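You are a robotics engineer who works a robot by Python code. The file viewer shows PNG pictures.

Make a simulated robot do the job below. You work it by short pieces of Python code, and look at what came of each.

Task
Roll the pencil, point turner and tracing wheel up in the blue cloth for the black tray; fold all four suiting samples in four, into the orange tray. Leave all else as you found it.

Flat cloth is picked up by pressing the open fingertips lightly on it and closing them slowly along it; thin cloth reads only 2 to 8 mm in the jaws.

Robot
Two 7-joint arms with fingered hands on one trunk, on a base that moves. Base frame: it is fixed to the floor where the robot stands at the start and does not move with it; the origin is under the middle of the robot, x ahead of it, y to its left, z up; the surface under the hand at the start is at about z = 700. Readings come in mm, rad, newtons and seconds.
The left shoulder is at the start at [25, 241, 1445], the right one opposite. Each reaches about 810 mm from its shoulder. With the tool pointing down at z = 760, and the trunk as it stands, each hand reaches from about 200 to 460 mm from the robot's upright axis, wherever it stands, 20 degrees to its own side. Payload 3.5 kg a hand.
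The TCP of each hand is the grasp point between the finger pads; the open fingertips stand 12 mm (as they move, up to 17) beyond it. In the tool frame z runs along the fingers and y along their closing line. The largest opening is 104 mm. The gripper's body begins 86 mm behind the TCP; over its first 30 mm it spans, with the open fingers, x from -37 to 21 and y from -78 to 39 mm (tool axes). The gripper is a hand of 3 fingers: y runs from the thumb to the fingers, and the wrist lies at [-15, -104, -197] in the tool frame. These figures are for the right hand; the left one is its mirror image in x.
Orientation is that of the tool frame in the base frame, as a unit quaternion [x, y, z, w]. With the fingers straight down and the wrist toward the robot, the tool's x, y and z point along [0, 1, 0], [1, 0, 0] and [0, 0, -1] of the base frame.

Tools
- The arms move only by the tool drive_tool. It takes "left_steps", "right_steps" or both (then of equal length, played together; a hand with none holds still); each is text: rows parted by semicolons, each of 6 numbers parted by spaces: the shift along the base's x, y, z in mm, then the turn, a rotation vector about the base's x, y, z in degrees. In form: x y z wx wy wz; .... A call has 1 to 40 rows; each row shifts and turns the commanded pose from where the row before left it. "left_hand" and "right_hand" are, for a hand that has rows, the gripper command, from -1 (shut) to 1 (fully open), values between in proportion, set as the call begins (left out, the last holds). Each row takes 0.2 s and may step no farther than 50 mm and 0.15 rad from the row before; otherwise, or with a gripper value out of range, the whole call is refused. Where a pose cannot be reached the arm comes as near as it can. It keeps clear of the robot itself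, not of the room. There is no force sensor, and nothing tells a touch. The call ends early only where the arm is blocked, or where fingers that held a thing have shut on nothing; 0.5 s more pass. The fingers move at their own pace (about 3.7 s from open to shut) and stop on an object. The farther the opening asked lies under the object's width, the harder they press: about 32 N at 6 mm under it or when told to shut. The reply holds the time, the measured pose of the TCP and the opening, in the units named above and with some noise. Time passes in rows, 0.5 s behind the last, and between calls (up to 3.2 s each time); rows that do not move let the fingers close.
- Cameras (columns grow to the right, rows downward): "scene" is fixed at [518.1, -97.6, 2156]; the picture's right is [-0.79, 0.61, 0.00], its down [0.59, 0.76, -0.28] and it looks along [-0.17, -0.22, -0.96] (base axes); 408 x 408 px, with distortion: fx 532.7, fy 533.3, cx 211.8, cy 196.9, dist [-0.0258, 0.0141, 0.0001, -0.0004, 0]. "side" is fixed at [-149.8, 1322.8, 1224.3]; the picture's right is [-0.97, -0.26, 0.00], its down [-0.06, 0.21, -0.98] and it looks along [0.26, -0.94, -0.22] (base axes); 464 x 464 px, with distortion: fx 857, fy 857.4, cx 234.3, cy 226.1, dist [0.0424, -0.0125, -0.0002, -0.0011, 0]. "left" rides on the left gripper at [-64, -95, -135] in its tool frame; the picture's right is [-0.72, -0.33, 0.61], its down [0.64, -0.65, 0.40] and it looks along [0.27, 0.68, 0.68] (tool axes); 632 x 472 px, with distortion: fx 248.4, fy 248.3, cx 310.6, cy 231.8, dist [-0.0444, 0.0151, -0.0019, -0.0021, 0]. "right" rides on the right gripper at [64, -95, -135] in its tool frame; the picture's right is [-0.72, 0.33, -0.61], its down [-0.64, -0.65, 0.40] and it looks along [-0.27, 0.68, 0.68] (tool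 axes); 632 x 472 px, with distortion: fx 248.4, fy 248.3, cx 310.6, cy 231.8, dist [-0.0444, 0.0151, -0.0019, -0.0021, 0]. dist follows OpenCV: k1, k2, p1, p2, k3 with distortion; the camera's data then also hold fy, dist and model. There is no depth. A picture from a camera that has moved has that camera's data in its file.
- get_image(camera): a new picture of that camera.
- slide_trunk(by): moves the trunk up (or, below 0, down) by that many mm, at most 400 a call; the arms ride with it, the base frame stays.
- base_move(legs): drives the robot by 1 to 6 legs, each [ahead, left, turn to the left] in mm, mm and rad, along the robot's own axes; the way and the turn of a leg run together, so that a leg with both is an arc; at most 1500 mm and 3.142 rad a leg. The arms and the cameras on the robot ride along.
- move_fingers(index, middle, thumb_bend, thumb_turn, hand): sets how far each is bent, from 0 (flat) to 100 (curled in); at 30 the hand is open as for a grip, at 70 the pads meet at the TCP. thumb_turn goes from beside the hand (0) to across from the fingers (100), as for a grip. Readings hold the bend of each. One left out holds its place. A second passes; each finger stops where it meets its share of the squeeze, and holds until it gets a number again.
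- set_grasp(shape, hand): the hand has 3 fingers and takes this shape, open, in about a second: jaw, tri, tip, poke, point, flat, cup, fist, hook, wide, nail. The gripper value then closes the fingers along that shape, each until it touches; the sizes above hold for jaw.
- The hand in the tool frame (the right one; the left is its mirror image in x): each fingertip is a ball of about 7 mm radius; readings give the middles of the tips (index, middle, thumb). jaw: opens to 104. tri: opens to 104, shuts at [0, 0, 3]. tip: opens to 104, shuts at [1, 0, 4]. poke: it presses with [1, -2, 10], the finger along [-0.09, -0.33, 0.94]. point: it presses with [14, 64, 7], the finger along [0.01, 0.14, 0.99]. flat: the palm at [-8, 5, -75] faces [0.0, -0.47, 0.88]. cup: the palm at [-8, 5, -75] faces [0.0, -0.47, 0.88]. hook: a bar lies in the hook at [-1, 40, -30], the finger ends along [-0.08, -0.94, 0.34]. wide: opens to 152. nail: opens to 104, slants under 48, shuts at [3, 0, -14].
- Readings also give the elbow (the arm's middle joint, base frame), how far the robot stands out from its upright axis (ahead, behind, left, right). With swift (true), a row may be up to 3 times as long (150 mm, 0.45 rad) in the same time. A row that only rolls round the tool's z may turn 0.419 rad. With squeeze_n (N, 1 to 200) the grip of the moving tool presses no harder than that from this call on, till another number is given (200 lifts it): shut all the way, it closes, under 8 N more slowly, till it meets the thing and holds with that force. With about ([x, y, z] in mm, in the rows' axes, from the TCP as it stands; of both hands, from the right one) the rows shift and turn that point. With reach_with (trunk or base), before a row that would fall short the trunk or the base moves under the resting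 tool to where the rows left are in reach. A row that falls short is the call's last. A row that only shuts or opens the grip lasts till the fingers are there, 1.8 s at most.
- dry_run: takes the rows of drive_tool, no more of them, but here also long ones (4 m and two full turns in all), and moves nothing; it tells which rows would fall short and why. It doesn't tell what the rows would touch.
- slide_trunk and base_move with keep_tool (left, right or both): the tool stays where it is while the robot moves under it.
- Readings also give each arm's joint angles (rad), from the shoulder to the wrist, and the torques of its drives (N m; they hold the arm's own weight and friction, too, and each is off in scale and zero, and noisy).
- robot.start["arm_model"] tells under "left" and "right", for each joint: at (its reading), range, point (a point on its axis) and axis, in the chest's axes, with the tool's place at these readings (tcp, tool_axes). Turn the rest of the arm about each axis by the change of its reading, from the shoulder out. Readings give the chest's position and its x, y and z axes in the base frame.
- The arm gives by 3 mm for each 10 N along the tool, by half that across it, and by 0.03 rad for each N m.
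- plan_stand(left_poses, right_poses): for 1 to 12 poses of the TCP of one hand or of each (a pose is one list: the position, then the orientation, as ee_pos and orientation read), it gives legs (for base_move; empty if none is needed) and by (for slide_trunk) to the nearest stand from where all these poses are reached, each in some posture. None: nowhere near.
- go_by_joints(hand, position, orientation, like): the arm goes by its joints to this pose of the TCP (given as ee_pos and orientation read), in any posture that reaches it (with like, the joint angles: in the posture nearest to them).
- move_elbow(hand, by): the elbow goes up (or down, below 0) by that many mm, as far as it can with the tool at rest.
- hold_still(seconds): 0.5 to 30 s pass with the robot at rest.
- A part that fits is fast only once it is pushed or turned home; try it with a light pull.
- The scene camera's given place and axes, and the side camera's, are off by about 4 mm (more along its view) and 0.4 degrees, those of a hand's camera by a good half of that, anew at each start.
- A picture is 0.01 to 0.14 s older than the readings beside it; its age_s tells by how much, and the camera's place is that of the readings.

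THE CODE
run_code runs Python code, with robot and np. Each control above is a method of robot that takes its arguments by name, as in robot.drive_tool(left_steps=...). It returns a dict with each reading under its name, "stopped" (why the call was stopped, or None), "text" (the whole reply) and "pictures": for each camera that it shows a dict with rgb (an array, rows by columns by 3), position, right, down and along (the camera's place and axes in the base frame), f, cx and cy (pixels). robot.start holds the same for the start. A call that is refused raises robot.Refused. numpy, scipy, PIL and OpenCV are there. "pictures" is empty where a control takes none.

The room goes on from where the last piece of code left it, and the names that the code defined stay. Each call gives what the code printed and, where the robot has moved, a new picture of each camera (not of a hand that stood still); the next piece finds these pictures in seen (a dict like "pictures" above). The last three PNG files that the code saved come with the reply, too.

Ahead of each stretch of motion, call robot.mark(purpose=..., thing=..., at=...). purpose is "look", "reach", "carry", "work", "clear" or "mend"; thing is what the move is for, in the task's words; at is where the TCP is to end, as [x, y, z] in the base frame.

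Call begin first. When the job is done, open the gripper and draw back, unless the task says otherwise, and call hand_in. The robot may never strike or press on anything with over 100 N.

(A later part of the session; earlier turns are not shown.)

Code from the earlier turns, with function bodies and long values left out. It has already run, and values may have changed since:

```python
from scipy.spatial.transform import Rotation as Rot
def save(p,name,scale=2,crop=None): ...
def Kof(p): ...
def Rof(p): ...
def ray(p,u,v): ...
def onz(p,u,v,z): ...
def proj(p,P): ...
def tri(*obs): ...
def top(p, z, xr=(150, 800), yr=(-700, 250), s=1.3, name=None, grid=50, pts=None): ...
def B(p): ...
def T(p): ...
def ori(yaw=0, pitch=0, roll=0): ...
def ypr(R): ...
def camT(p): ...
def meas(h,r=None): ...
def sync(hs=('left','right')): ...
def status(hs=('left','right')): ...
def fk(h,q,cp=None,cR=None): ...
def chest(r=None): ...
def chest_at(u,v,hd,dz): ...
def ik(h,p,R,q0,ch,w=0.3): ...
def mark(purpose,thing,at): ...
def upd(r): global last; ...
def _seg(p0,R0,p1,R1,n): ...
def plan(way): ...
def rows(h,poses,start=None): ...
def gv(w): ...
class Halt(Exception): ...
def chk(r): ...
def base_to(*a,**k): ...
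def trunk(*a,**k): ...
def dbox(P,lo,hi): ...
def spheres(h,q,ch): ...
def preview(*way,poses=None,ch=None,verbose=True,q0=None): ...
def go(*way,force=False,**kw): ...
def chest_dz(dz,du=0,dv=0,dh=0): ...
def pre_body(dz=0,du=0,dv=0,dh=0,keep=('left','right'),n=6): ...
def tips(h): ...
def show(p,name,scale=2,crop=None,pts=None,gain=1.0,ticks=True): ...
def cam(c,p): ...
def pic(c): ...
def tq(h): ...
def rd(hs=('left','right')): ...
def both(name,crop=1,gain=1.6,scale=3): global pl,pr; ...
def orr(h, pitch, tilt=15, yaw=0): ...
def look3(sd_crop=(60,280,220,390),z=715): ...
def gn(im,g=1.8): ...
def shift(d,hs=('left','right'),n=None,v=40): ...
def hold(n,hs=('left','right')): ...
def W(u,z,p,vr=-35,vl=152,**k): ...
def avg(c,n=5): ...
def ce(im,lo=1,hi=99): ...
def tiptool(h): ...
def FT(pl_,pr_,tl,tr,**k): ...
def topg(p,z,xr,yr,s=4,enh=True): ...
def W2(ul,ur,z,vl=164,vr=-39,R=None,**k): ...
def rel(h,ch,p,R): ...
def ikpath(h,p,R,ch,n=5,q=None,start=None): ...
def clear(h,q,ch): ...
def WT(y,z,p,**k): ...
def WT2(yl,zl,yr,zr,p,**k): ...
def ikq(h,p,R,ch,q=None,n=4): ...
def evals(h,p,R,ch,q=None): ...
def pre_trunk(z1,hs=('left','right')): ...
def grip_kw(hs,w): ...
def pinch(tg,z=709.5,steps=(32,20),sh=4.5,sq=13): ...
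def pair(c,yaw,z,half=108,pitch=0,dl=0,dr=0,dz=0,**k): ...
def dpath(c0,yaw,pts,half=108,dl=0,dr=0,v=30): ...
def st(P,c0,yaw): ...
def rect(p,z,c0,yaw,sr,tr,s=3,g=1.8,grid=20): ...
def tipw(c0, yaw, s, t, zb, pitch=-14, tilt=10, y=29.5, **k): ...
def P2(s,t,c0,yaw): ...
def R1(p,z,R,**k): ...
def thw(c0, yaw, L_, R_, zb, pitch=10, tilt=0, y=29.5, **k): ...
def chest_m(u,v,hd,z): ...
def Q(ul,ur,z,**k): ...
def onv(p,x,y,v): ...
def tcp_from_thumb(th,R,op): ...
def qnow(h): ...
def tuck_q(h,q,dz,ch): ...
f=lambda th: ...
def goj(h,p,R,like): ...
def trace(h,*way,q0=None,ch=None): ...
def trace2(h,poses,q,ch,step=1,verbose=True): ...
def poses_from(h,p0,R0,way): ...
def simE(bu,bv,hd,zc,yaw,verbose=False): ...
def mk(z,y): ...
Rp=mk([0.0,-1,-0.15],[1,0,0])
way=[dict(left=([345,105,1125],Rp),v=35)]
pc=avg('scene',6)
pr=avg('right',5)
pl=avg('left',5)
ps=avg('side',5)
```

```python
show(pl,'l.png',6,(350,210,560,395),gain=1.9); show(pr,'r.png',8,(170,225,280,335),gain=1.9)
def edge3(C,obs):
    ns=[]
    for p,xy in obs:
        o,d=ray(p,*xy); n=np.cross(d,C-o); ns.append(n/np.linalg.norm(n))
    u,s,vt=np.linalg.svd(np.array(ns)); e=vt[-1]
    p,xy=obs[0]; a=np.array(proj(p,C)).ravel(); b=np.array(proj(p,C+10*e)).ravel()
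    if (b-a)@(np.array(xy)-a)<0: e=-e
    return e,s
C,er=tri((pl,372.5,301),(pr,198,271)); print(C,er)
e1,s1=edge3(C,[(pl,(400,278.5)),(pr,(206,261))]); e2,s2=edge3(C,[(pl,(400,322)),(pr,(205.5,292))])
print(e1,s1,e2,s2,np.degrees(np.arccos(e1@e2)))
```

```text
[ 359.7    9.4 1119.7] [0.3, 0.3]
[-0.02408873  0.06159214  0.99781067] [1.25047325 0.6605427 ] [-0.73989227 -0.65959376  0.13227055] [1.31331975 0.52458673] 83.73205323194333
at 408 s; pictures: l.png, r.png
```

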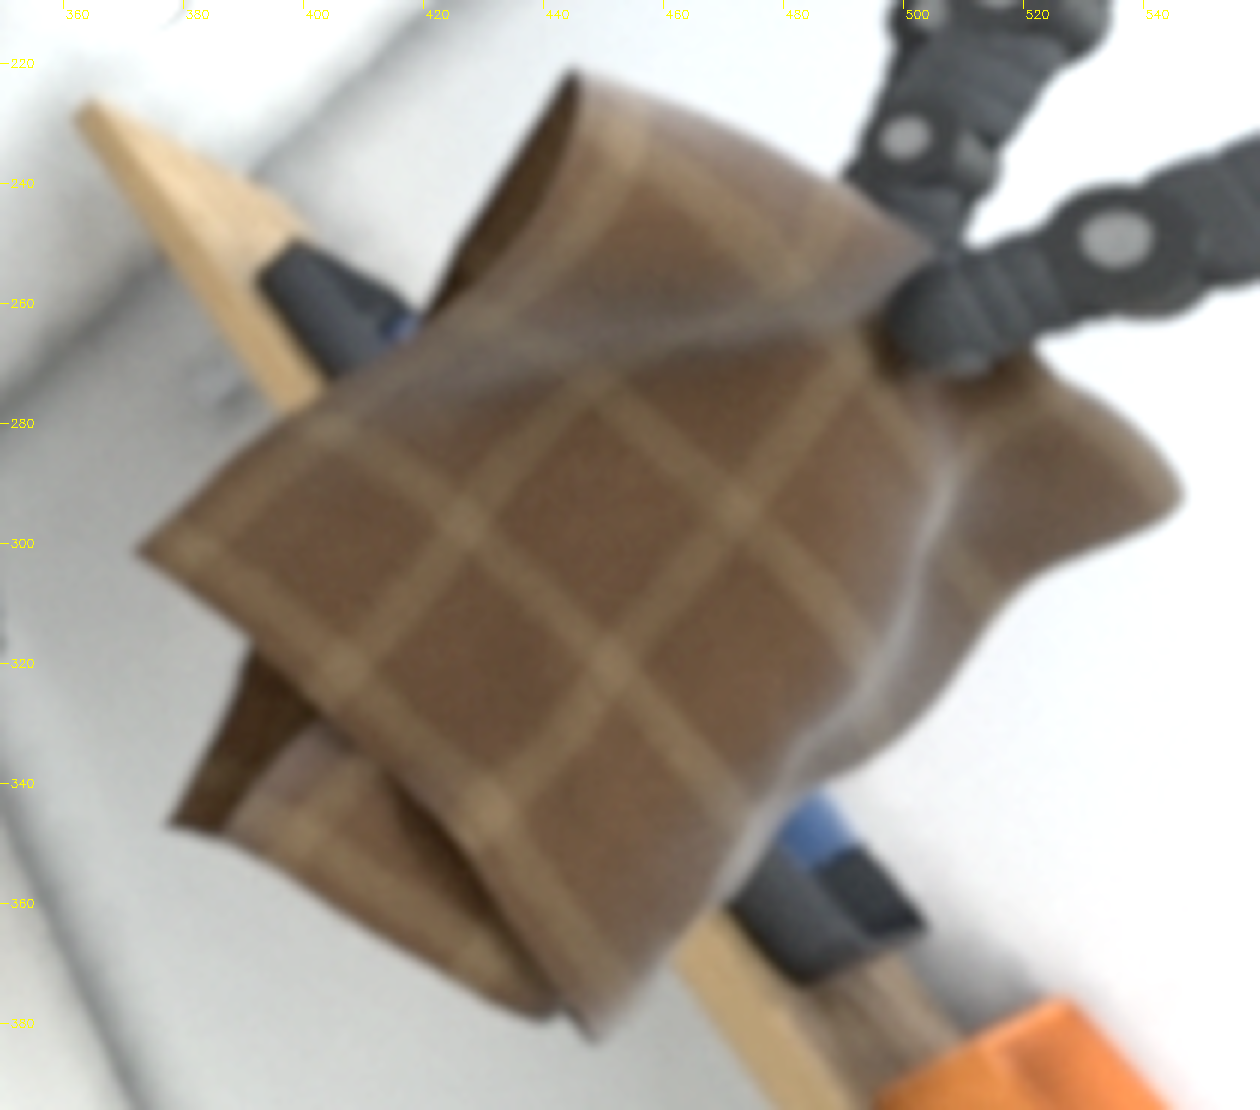

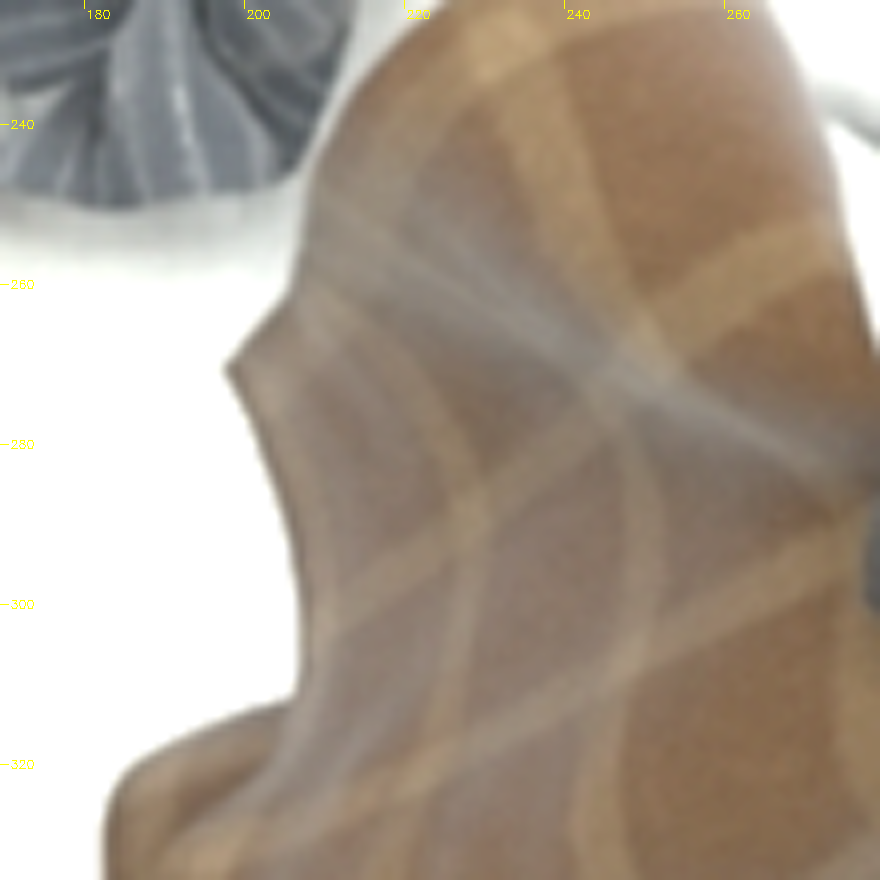

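```python
for a,b in [((427,296),(228,288)),((407,321),(209,302)),((382,301),(202,274)),((404,281),(210,264)),((449,275),(247,276))]:
    print(tri((pl,*a),(pr,*b)))
print(proj(ps,C), tri((pl,378,347),(ps,187.5,124.5)), tri((pl,445,221),(ps,154,42)))
show(pc,'c.png',10,(255,225,345,335),gain=1.6,pts=None)
print(proj(pc,C))
```

```text
(array([ 340.6,  -14.1, 1160.6]), [0.3, 0.3])
(array([ 332.4,  -10.9, 1131.3]), [0.5, 0.5])
(array([ 355.5,    5.7, 1126.9]), [0.0, 0.0])
(array([ 355.3,    8.3, 1157.1]), [0.7, 0.7])
(array([ 344.8,  -16.9, 1188.2]), [0.7, 0.7])
[[161.5523147  100.86599877]] (array([ 334.8,  -35. , 1077.1]), [0.0, 0.0]) (array([ 384.6,  -11.6, 1218.1]), [1.8, 1.8])
[[292.66535477 314.70788275]]
at 408 s; pictures: c.png
```

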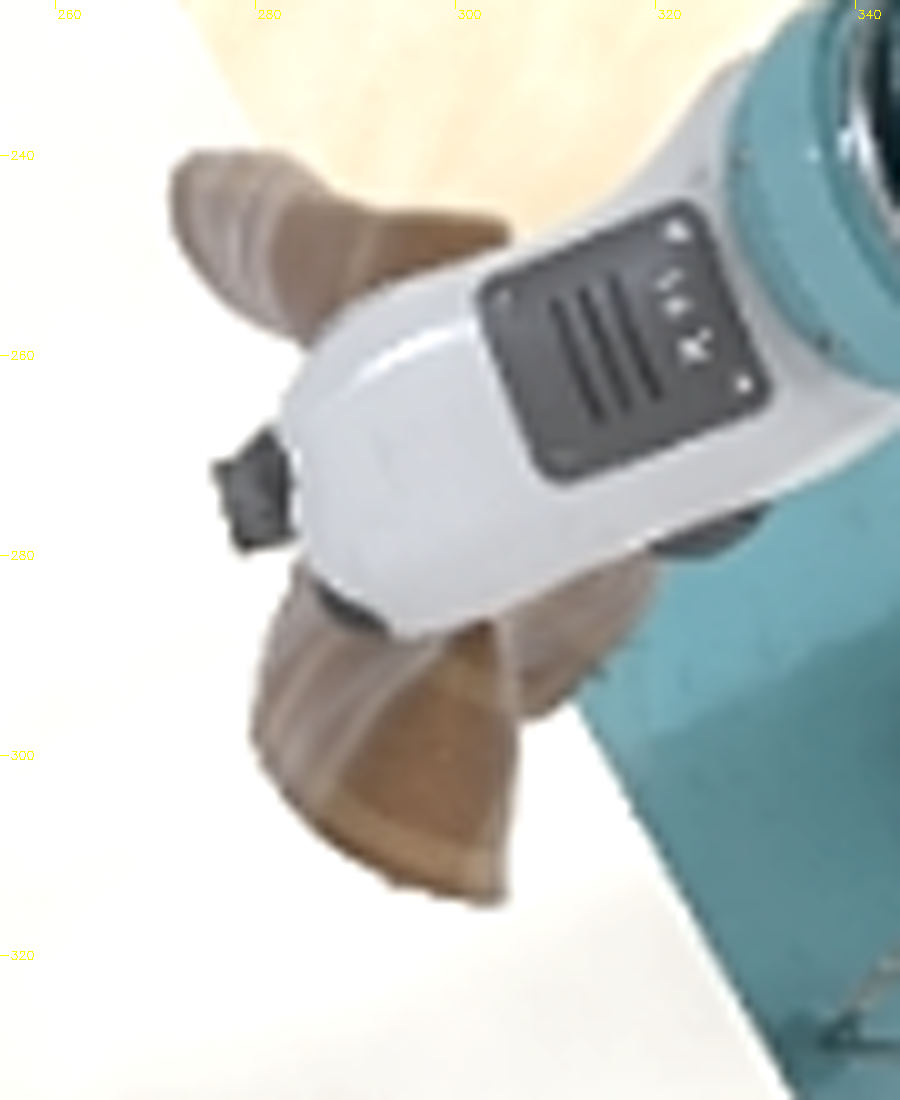

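```python
Rz=Rot.from_euler('z',40,degrees=True); piv=np.array([340,-39,0.])
Cn=Rz.apply(C-piv)+piv; e2n=Rz.apply([-0.8,-0.58,0.15]); e1n=Rz.apply([0,0.08,1.])
n=np.cross(e1n,e2n); n*=np.sign(n[0])
zt=np.array([e2n[0],e2n[1],-0.05]); Rg=mk(zt,n)
P=Cn+20*e1n+22*e2n; zt=Rg.apply([0,0,1]); print(Cn,P,zt,n)
way=[dict(left=(P-60*zt,Rg),right=([340,-39,1231],ori(30,0)),v=20,n=6)]
go(*way); status()
pr=avg('right',5); pl=avg('left',5)
show(pl,'l.png',4,(250,170,550,420),gain=1.7); show(pr,'r.png',4,(90,150,390,420),gain=1.7)
```

```text
[ 323.98015522   10.73946696 1119.7       ] [ 317.67128275   -9.12265096 1143.        ] [-0.24259173 -0.96881132 -0.050536  ] [ 0.9677284  -0.23230529  0.064     ]
left pos [ 331.8   48.7 1148.1] ypr [-14.3   3.9 -87. ] err [-0.5 -0.3  2.1] w 32.4 elbow [  32.  389. 1184.] q [-0.1   0.22 -0.23  1.66  1.84 -0.69 -0.19]
right pos [ 340.2  -38.5 1232.6] ypr [29.8  0.1  0.1] err [0.2 0.5 1.6] w 0.0 elbow [ 101. -302. 1309.] q [ 0.86  0.46 -0.9   2.05  0.79 -1.48  0.42]
t 409.7 base [-53.  99.] -13.5 chest [ -52.  100. 1481.] stopped None
at 410 s; pictures: scene, right, left, side, l.png, r.png
```

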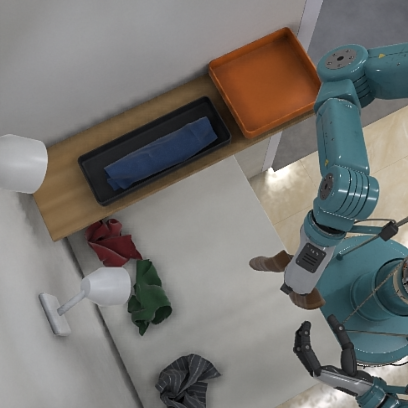

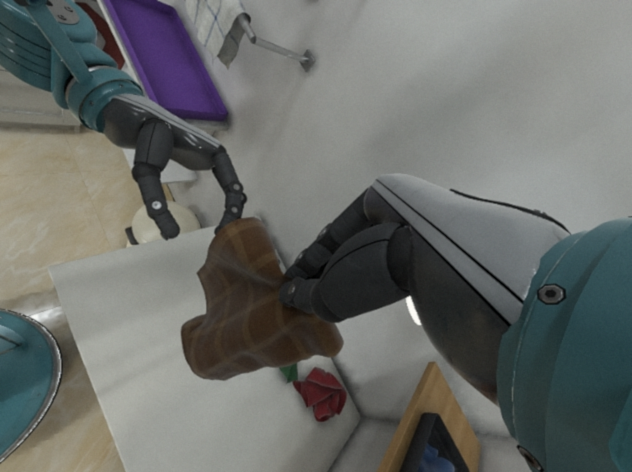

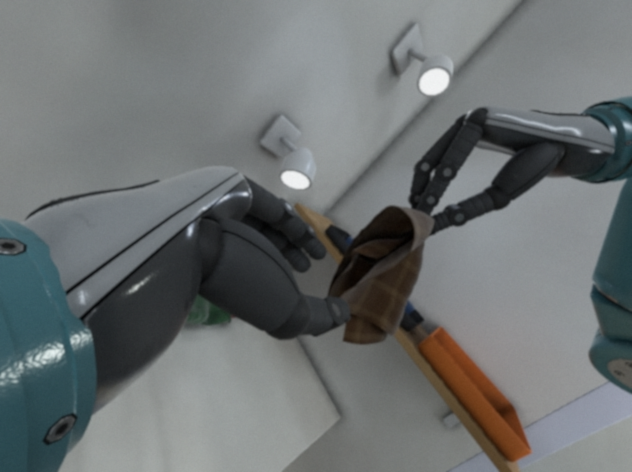

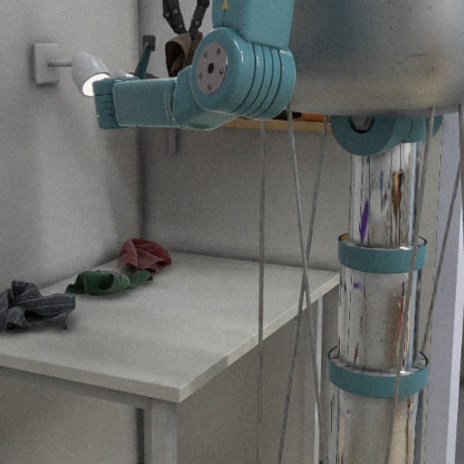

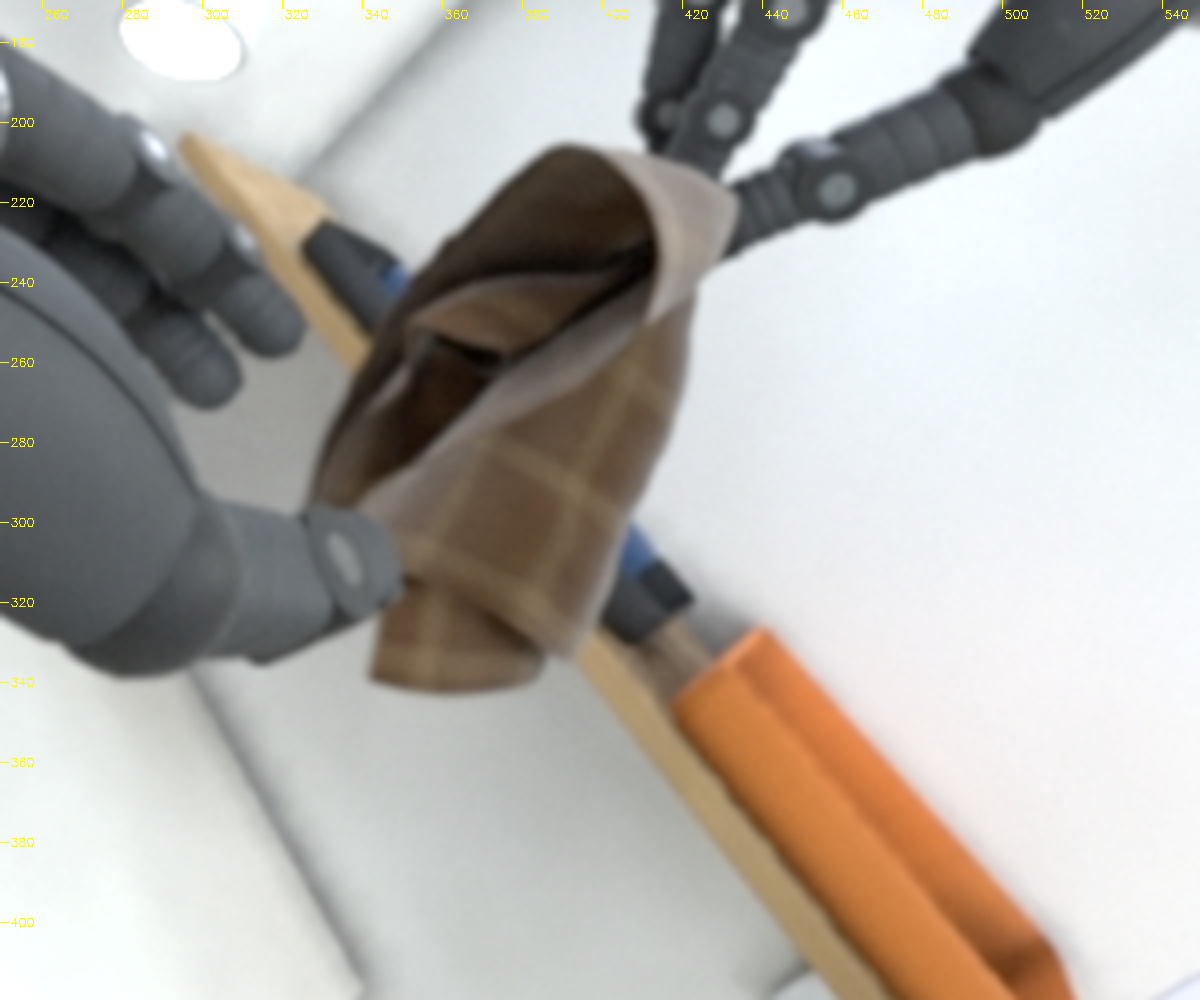

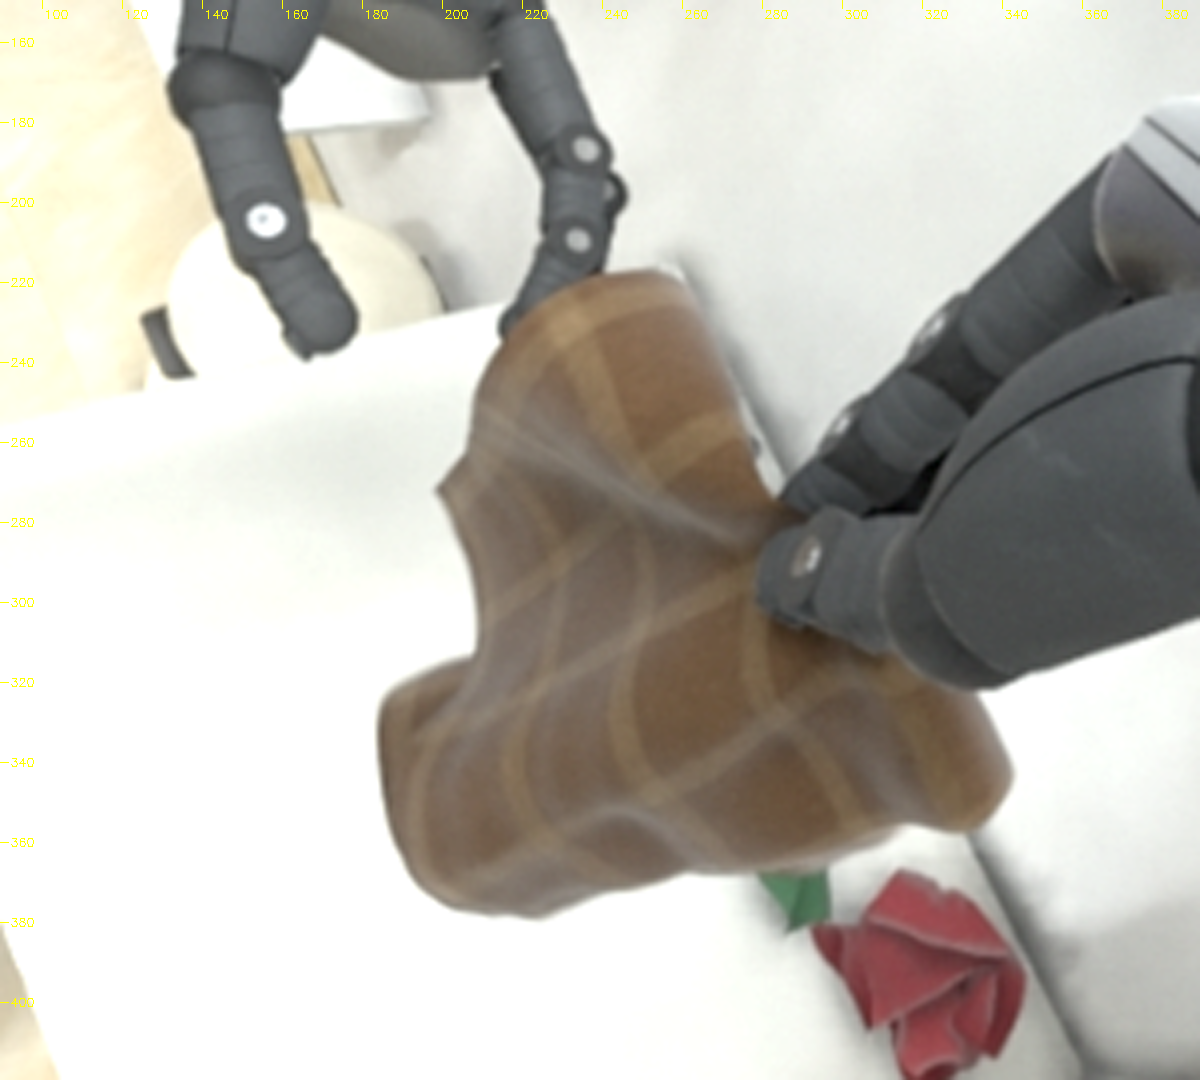

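```python
Pt=P-3*zt-4*n+np.array([0,0,-1.5])
go(dict(left=(Pt-25*zt,Rg),n=2),dict(left=(Pt,Rg),n=3),L=24)
pr=avg('right',3); pl=avg('left',3)
show(pl,'l.png',4,(230,170,500,400),gain=1.7); show(pr,'r.png',4,(120,170,390,400),gain=1.7)
```

```text
at 412 s; pictures: scene, left, side, l.png, r.png
```

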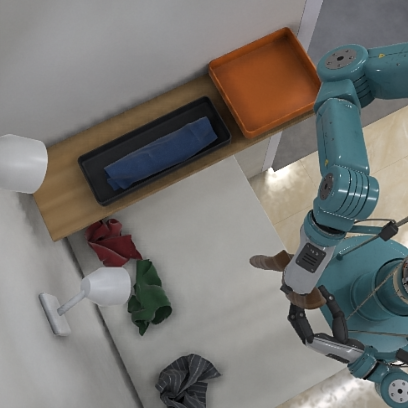

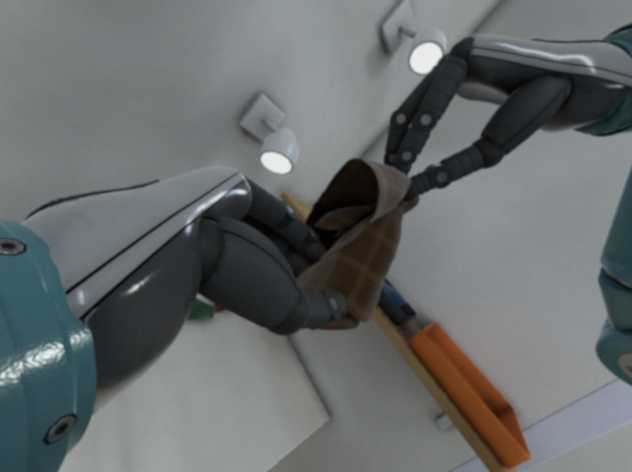

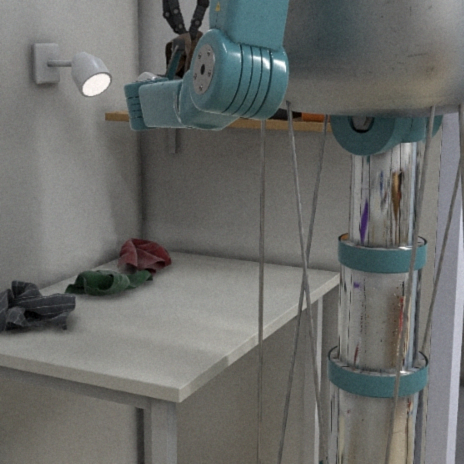

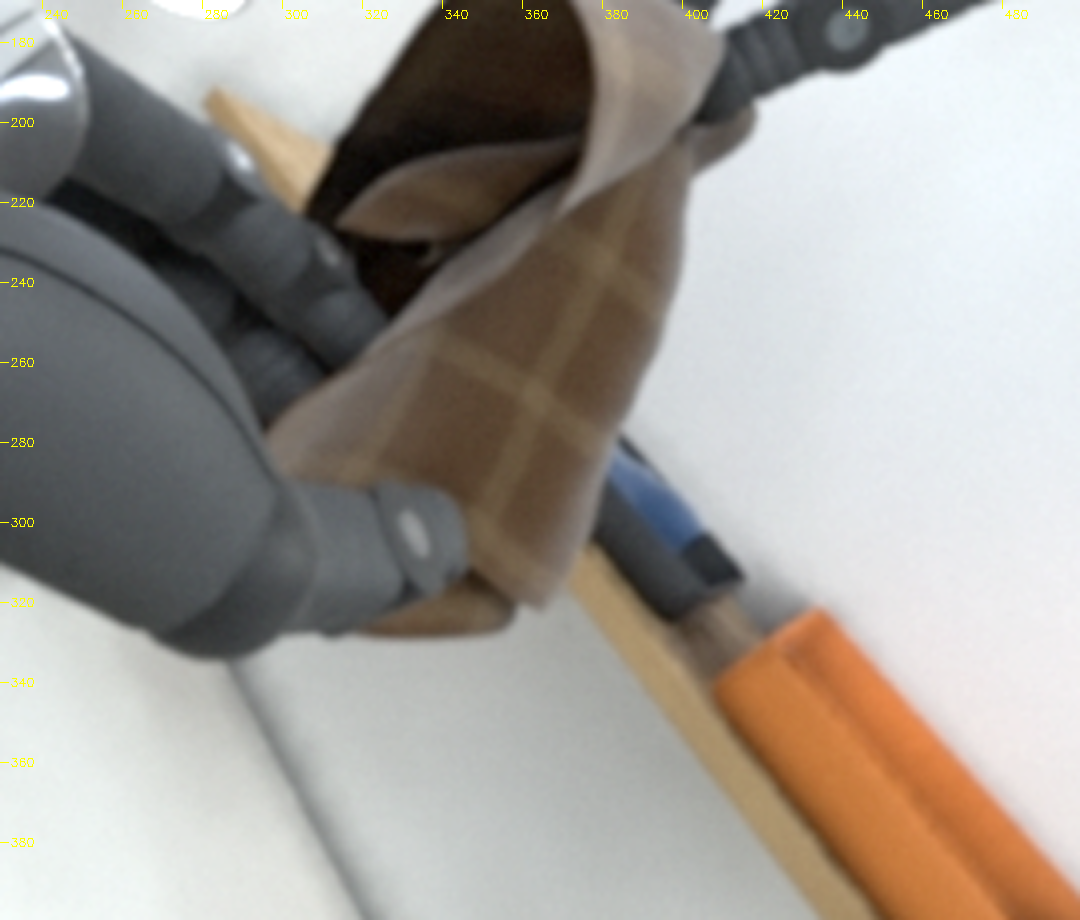

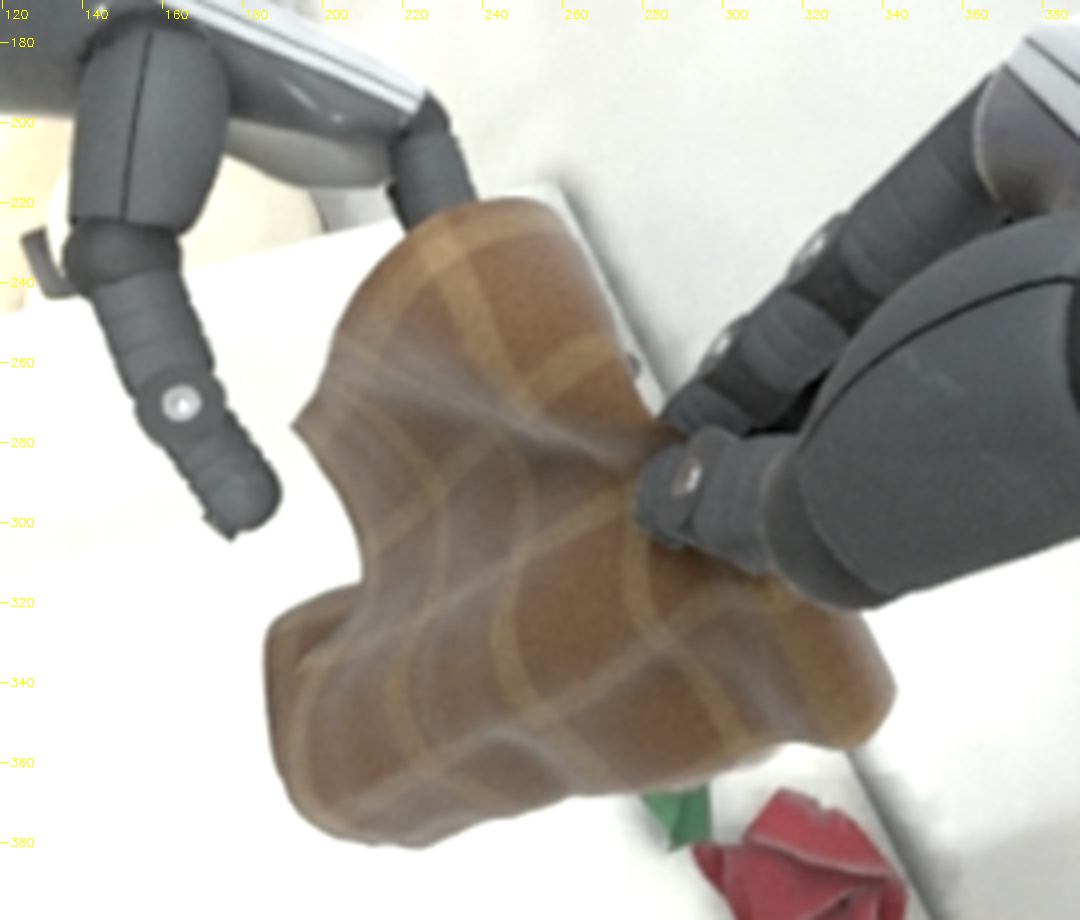

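```python
go(dict(left=(Pt,Rg),n=6),L=0,squeeze_n=13)
print(np.round(tiptool('left'),1))
pl=avg('left',3); show(pl,'l0.png',4,(230,170,500,400),gain=1.7)
mark('mend','brown suiting sample (open it out)',(350,120,1300))
go(dict(right=([340,-39,1231],ori(30,0)),n=4),dict(right=([335,-75,1262],ori(20,0)),n=2),R=34)
status()
pl=avg('left',3); pr=avg('right',3); show(pl,'l.png',2,gain=1.5); show(pr,'r.png',2,gain=1.5)
```

```text
[[-4.8  4.2  4. ]
 [ 9.6  1.9  4.5]
 [ 1.6 -6.7  3.6]]
left pos [ 315.    -5.  1143.2] ypr [-14.1   3.9 -87. ] err [0.5 0.3 1.8] w 0.0 elbow [  43.  378. 1182.] q [-0.05  0.22 -0.43  1.64  1.88 -0.51 -0.25]
right pos [ 334.9  -73.9 1263.8] ypr [20.1  0.3  0.2] err [-0.1  1.1  1.8] w 33.5 elbow [  96. -318. 1321.] q [ 0.88  0.52 -0.83  2.14  0.79 -1.6   0.57]
t 417.9 base [-53.  99.] -13.5 chest [ -52.  100. 1481.] stopped None
at 418 s; pictures: scene, right, left, side, l0.png, l.png, r.png
```

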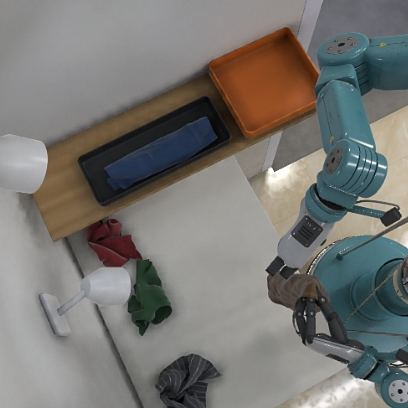

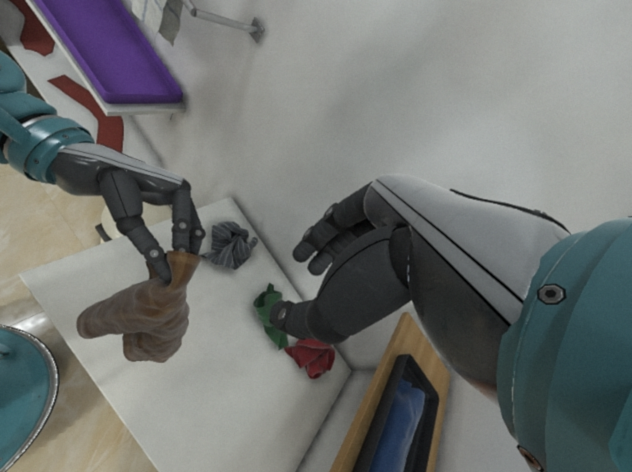

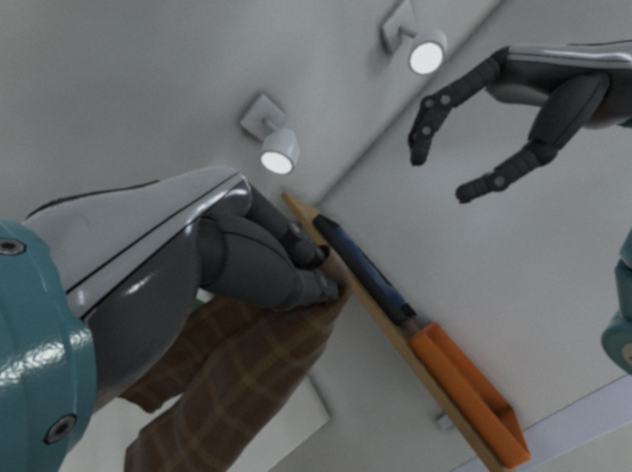

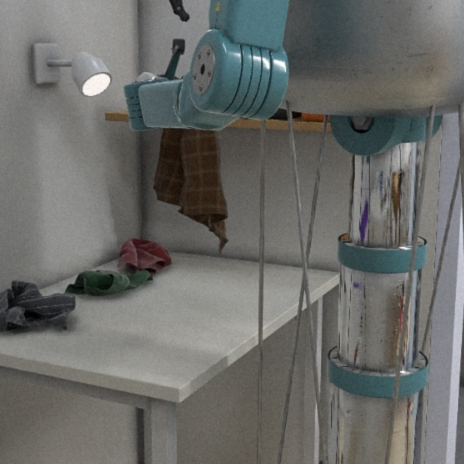

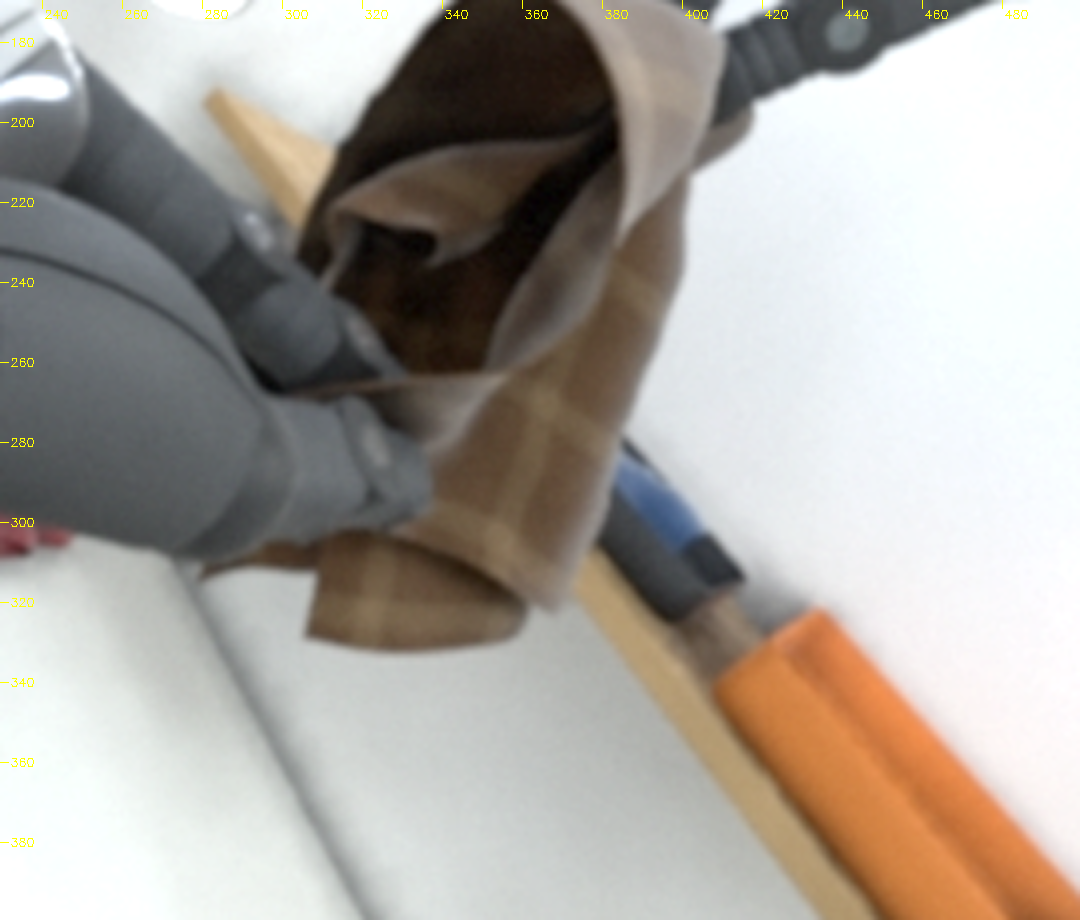

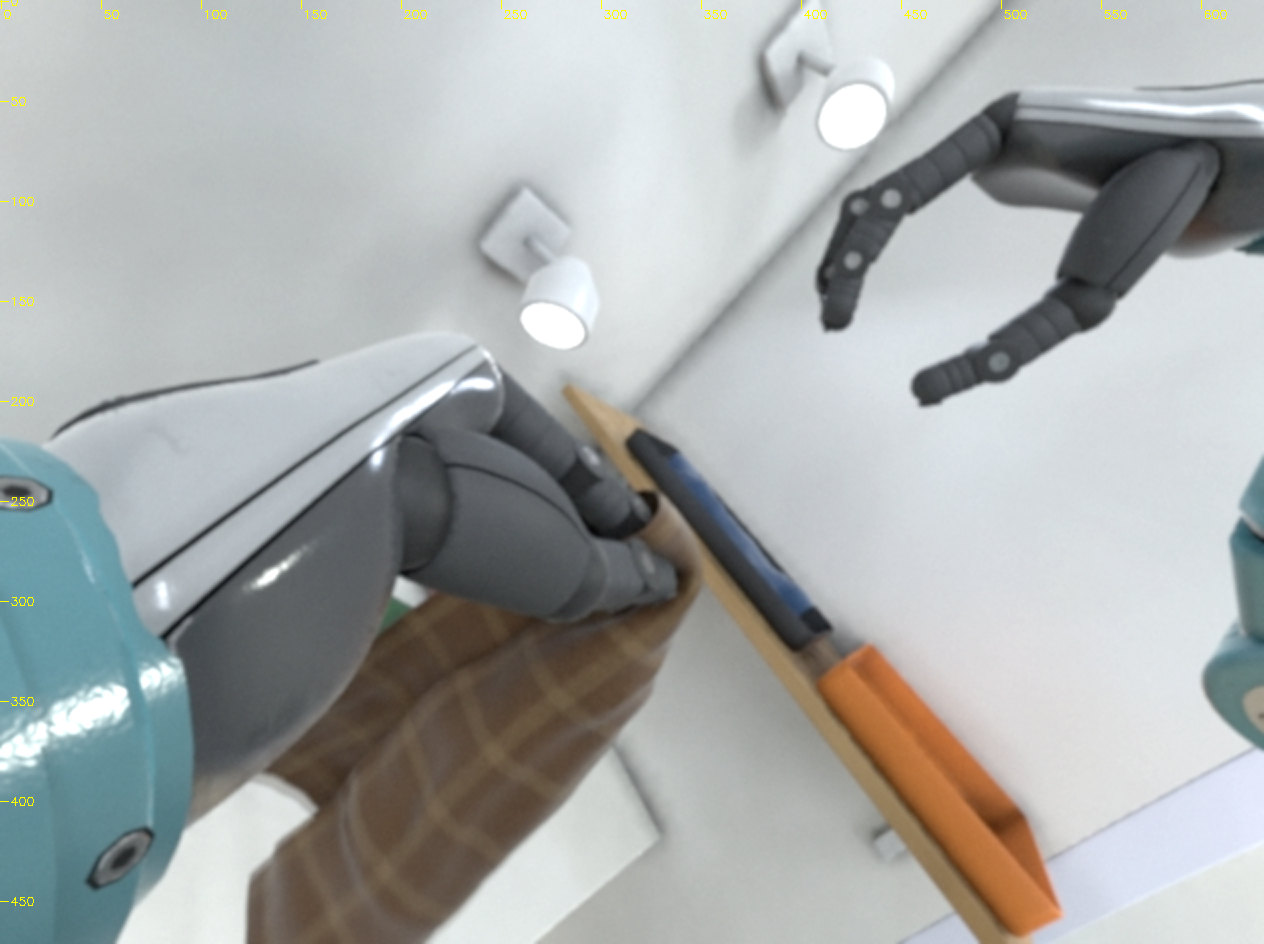

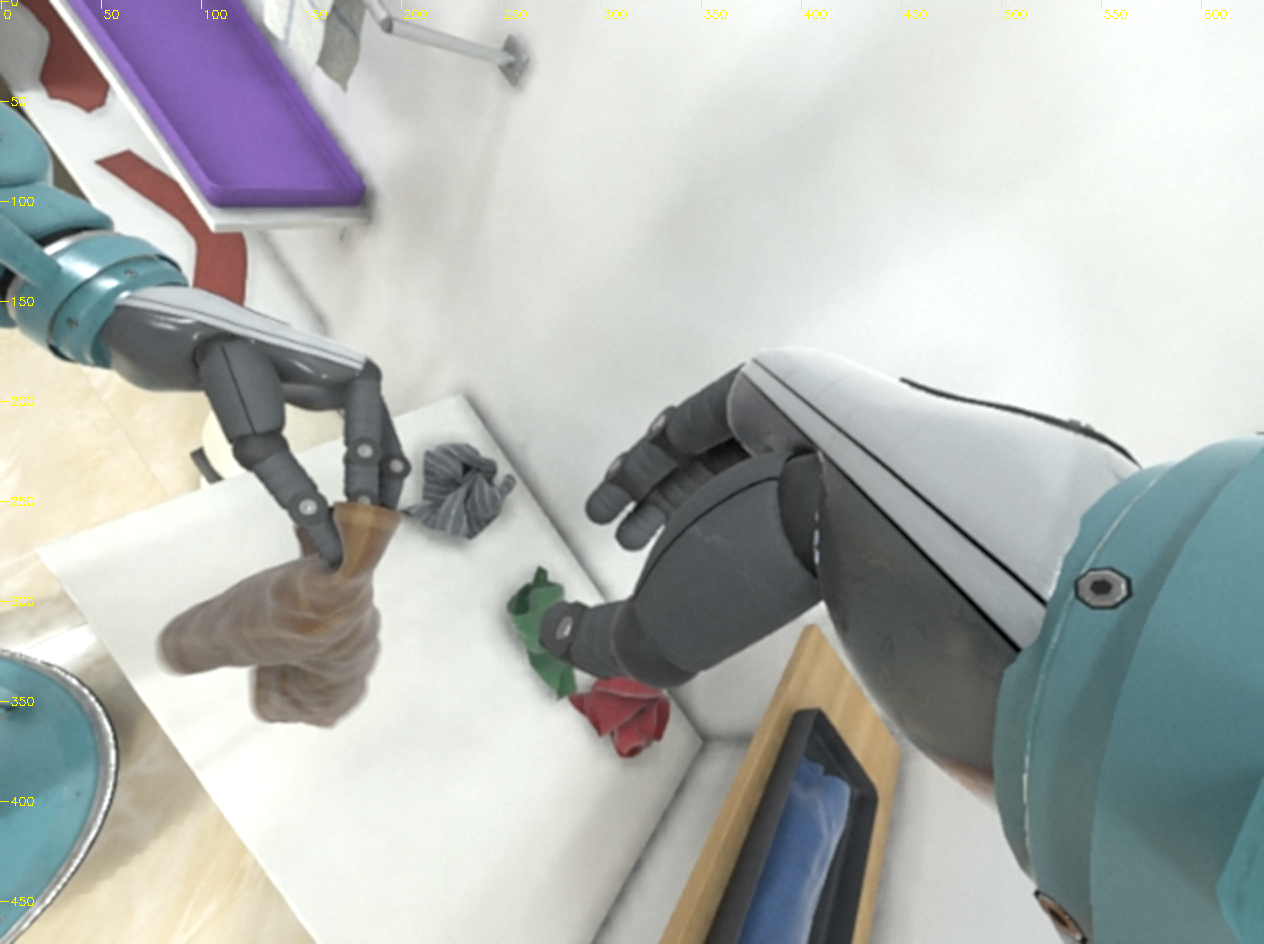

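```python
Rh=mk([0.2,1,-0.25],[1,0,0])
way=[dict(left=([335,90,1215],orr('left',5,55,-10)),right=([340,-75,1230],mk([0.1,0.5,-1],[1,0.1,0])),v=35),dict(left=([370,150,1335],orr('left',15,5,-10)),right=([345,-30,1125],Rh),v=35)]
trace('left',*way); trace('right',*way); go(*way,dry=True)
```

```text
[ 319.   14. 1156.] [  45.  406. 1188.] (306, 'lamp', 14) [-0.07  0.31 -0.43  1.8   1.56 -0.45  0.09]
[ 323.   33. 1171.] [  47.  426. 1195.] (318, 'lamp', 14) [-0.08  0.37 -0.4   1.95  1.2  -0.48  0.44]
[ 327.   52. 1186.] [  47.  438. 1199.] (329, 'lamp', 14) [-0.1   0.41 -0.35  2.08  0.95 -0.6   0.67]
[ 331.   71. 1200.] [  50.  444. 1202.] (341, 'lamp', 14) [-0.1   0.43 -0.3   2.19  0.8  -0.74  0.8 ]
[ 335.   90. 1215.] [  57.  449. 1205.] (355, 'lamp', 14) [-0.08  0.45 -0.25  2.29  0.7  -0.9   0.87]
[ 340.   99. 1232.] [  74.  442. 1204.] (361, 'lamp', 14) [-0.01  0.44 -0.25  2.37  0.59 -1.09  0.92]
[ 345.  107. 1249.] [  97.  431. 1205.] (367, 'lamp', 14) [ 0.08  0.42 -0.26  2.44  0.5  -1.28  0.93]
[ 350.  116. 1266.] [ 124.  420. 1209.] (371, 'wall', 14) [ 0.18  0.4  -0.29  2.48  0.43 -1.47  0.93]
[ 355.  124. 1284.] [ 154.  408. 1219.] (371, 'wall', 14) [ 0.3   0.39 -0.34  2.51  0.37 -1.64  0.92]
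[ 360.  133. 1301.] [ 190.  402. 1238.] (368, 'wall', 14) [ 0.45  0.41 -0.42  2.51  0.34 -1.8   0.93]
[ 365.  141. 1318.] [ 223.  401. 1264.] (368, 'wall', 14) [ 0.61  0.44 -0.52  2.51  0.32 -1.93  0.95]
[ 370.  150. 1335.] [ 262.  420. 1317.] (369, 'wall', 14) [ 0.84  0.56 -0.71  2.51  0.41 -2.01  1.09]
[ 336.  -75. 1256.] [  80. -325. 1312.] (142, 'otray', 5) [ 0.82  0.56 -0.8   2.14  0.79 -1.52  0.62]
[ 337.  -75. 1249.] [  65. -330. 1303.] (133, 'otray', 5) [ 0.76  0.59 -0.76  2.15  0.78 -1.44  0.67]
[ 338.  -75. 1243.] [  49. -334. 1294.] (123, 'otray', 5) [ 0.69  0.61 -0.73  2.16  0.78 -1.36  0.72]
[ 339.  -75. 1236.] [  32. -336. 1285.] (115, 'otray', 5) [ 0.62  0.63 -0.69  2.16  0.77 -1.27  0.77]
[ 340.  -75. 1230.] [  16. -337. 1277.] (107, 'otray', 5) [ 0.54  0.65 -0.66  2.16  0.76 -1.18  0.83]
[ 341.  -69. 1215.] [  -2. -340. 1272.] (105, 'otray', 5) [ 0.48  0.68 -0.66  2.12  0.79 -1.01  0.85]
[ 341.  -62. 1200.] [ -16. -341. 1268.] (104, 'otray', 5) [ 0.42  0.7  -0.68  2.07  0.84 -0.84  0.86]
[ 342.  -56. 1185.] [ -27. -341. 1264.] (104, 'otray', 5) [ 0.37  0.71 -0.71  2.    0.9  -0.67  0.85]
[ 343.  -49. 1170.] [ -35. -338. 1259.] (103, 'otray', 5) [ 0.34  0.71 -0.75  1.92  1.01 -0.5   0.8 ]
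[ 344.  -43. 1155.] [ -37. -336. 1257.] (102, 'otray', 5) [ 0.33  0.71 -0.81  1.83  1.22 -0.33  0.66]
[ 344.  -36. 1140.] [ -46. -314. 1238.] (94, 'otray', 5) [ 0.25  0.63 -0.76  1.73  1.63 -0.3   0.24]
[ 345.  -30. 1125.] [ -61. -270. 1209.] (97, 'otray', 7) [ 0.13  0.46 -0.58  1.6   1.88 -0.42 -0.09]
12 rows left hand would fall short: row 10 (row 10: joint 4 at its end (1 is at the shoulder); short by 10.0 mm and 0.07 rad; another posture of the arm reaches the last pose; with reach_with the robot looks for a place from which the rows are in reach)
left fingertips at the last pose, as now bent (base frame): [[394.0, 74.0, 1334.0], [398.0, 88.0, 1332.0], [387.0, 83.0, 1331.0]]
right fingertips at the last pose, as now bent (base frame): [[359.0, -95.0, 1133.0], [358.0, -99.0, 1116.0], [312.0, -79.0, 1125.0]]
at 421 s; pictures: scene, side
```

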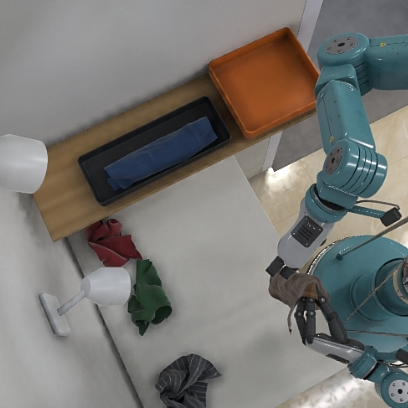

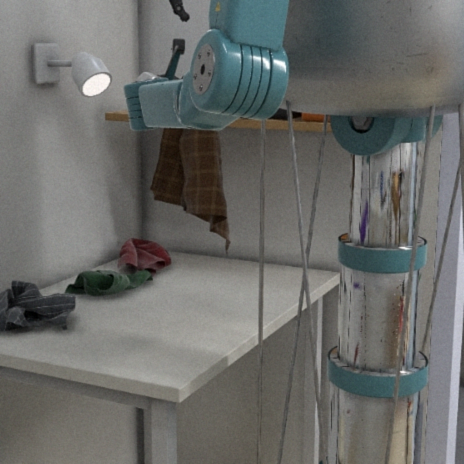

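```python
mark('reach','brown suiting sample (next corner)',(390,60,1090))
way=[dict(left=([350,80,1210],orr('left',5,55,-10)),right=([350,-75,1230],mk([0.1,0.5,-1],[1,0.1,0])),v=35),dict(left=([420,130,1310],orr('left',15,15,-10)),right=([375,-45,1115],Rh),v=35)]
go(*way); status()
pc=avg('scene',4); pr=avg('right',5); pl=avg('left',5); ps=avg('side',5)
show(pl,'l.png',2,gain=1.5); show(pr,'r.png',2,gain=1.5); show(ps,'s.png',4,(0,0,260,220),gain=1.5)
```

```text
left pos [ 419.6  130.5 1312.1] ypr [-10.2  14.8 -14.7] err [-0.4  0.5  2.1] w 0.0 elbow [ 228.  414. 1273.] q [ 0.63  0.49 -0.51  2.33  0.38 -1.69  0.92]
right pos [ 375.   -43.9 1116.4] ypr [-10.7   2.6  76.3] err [-0.   1.1  1.4] w 33.5 elbow [ -38. -241. 1200.] q [ 0.17  0.34 -0.44  1.45  1.81 -0.58 -0.13]
t 424.7 base [-53.  99.] -13.5 chest [ -52.  100. 1480.] stopped None
at 425 s; pictures: scene, right, left, side, l.png, r.png, s.png
```

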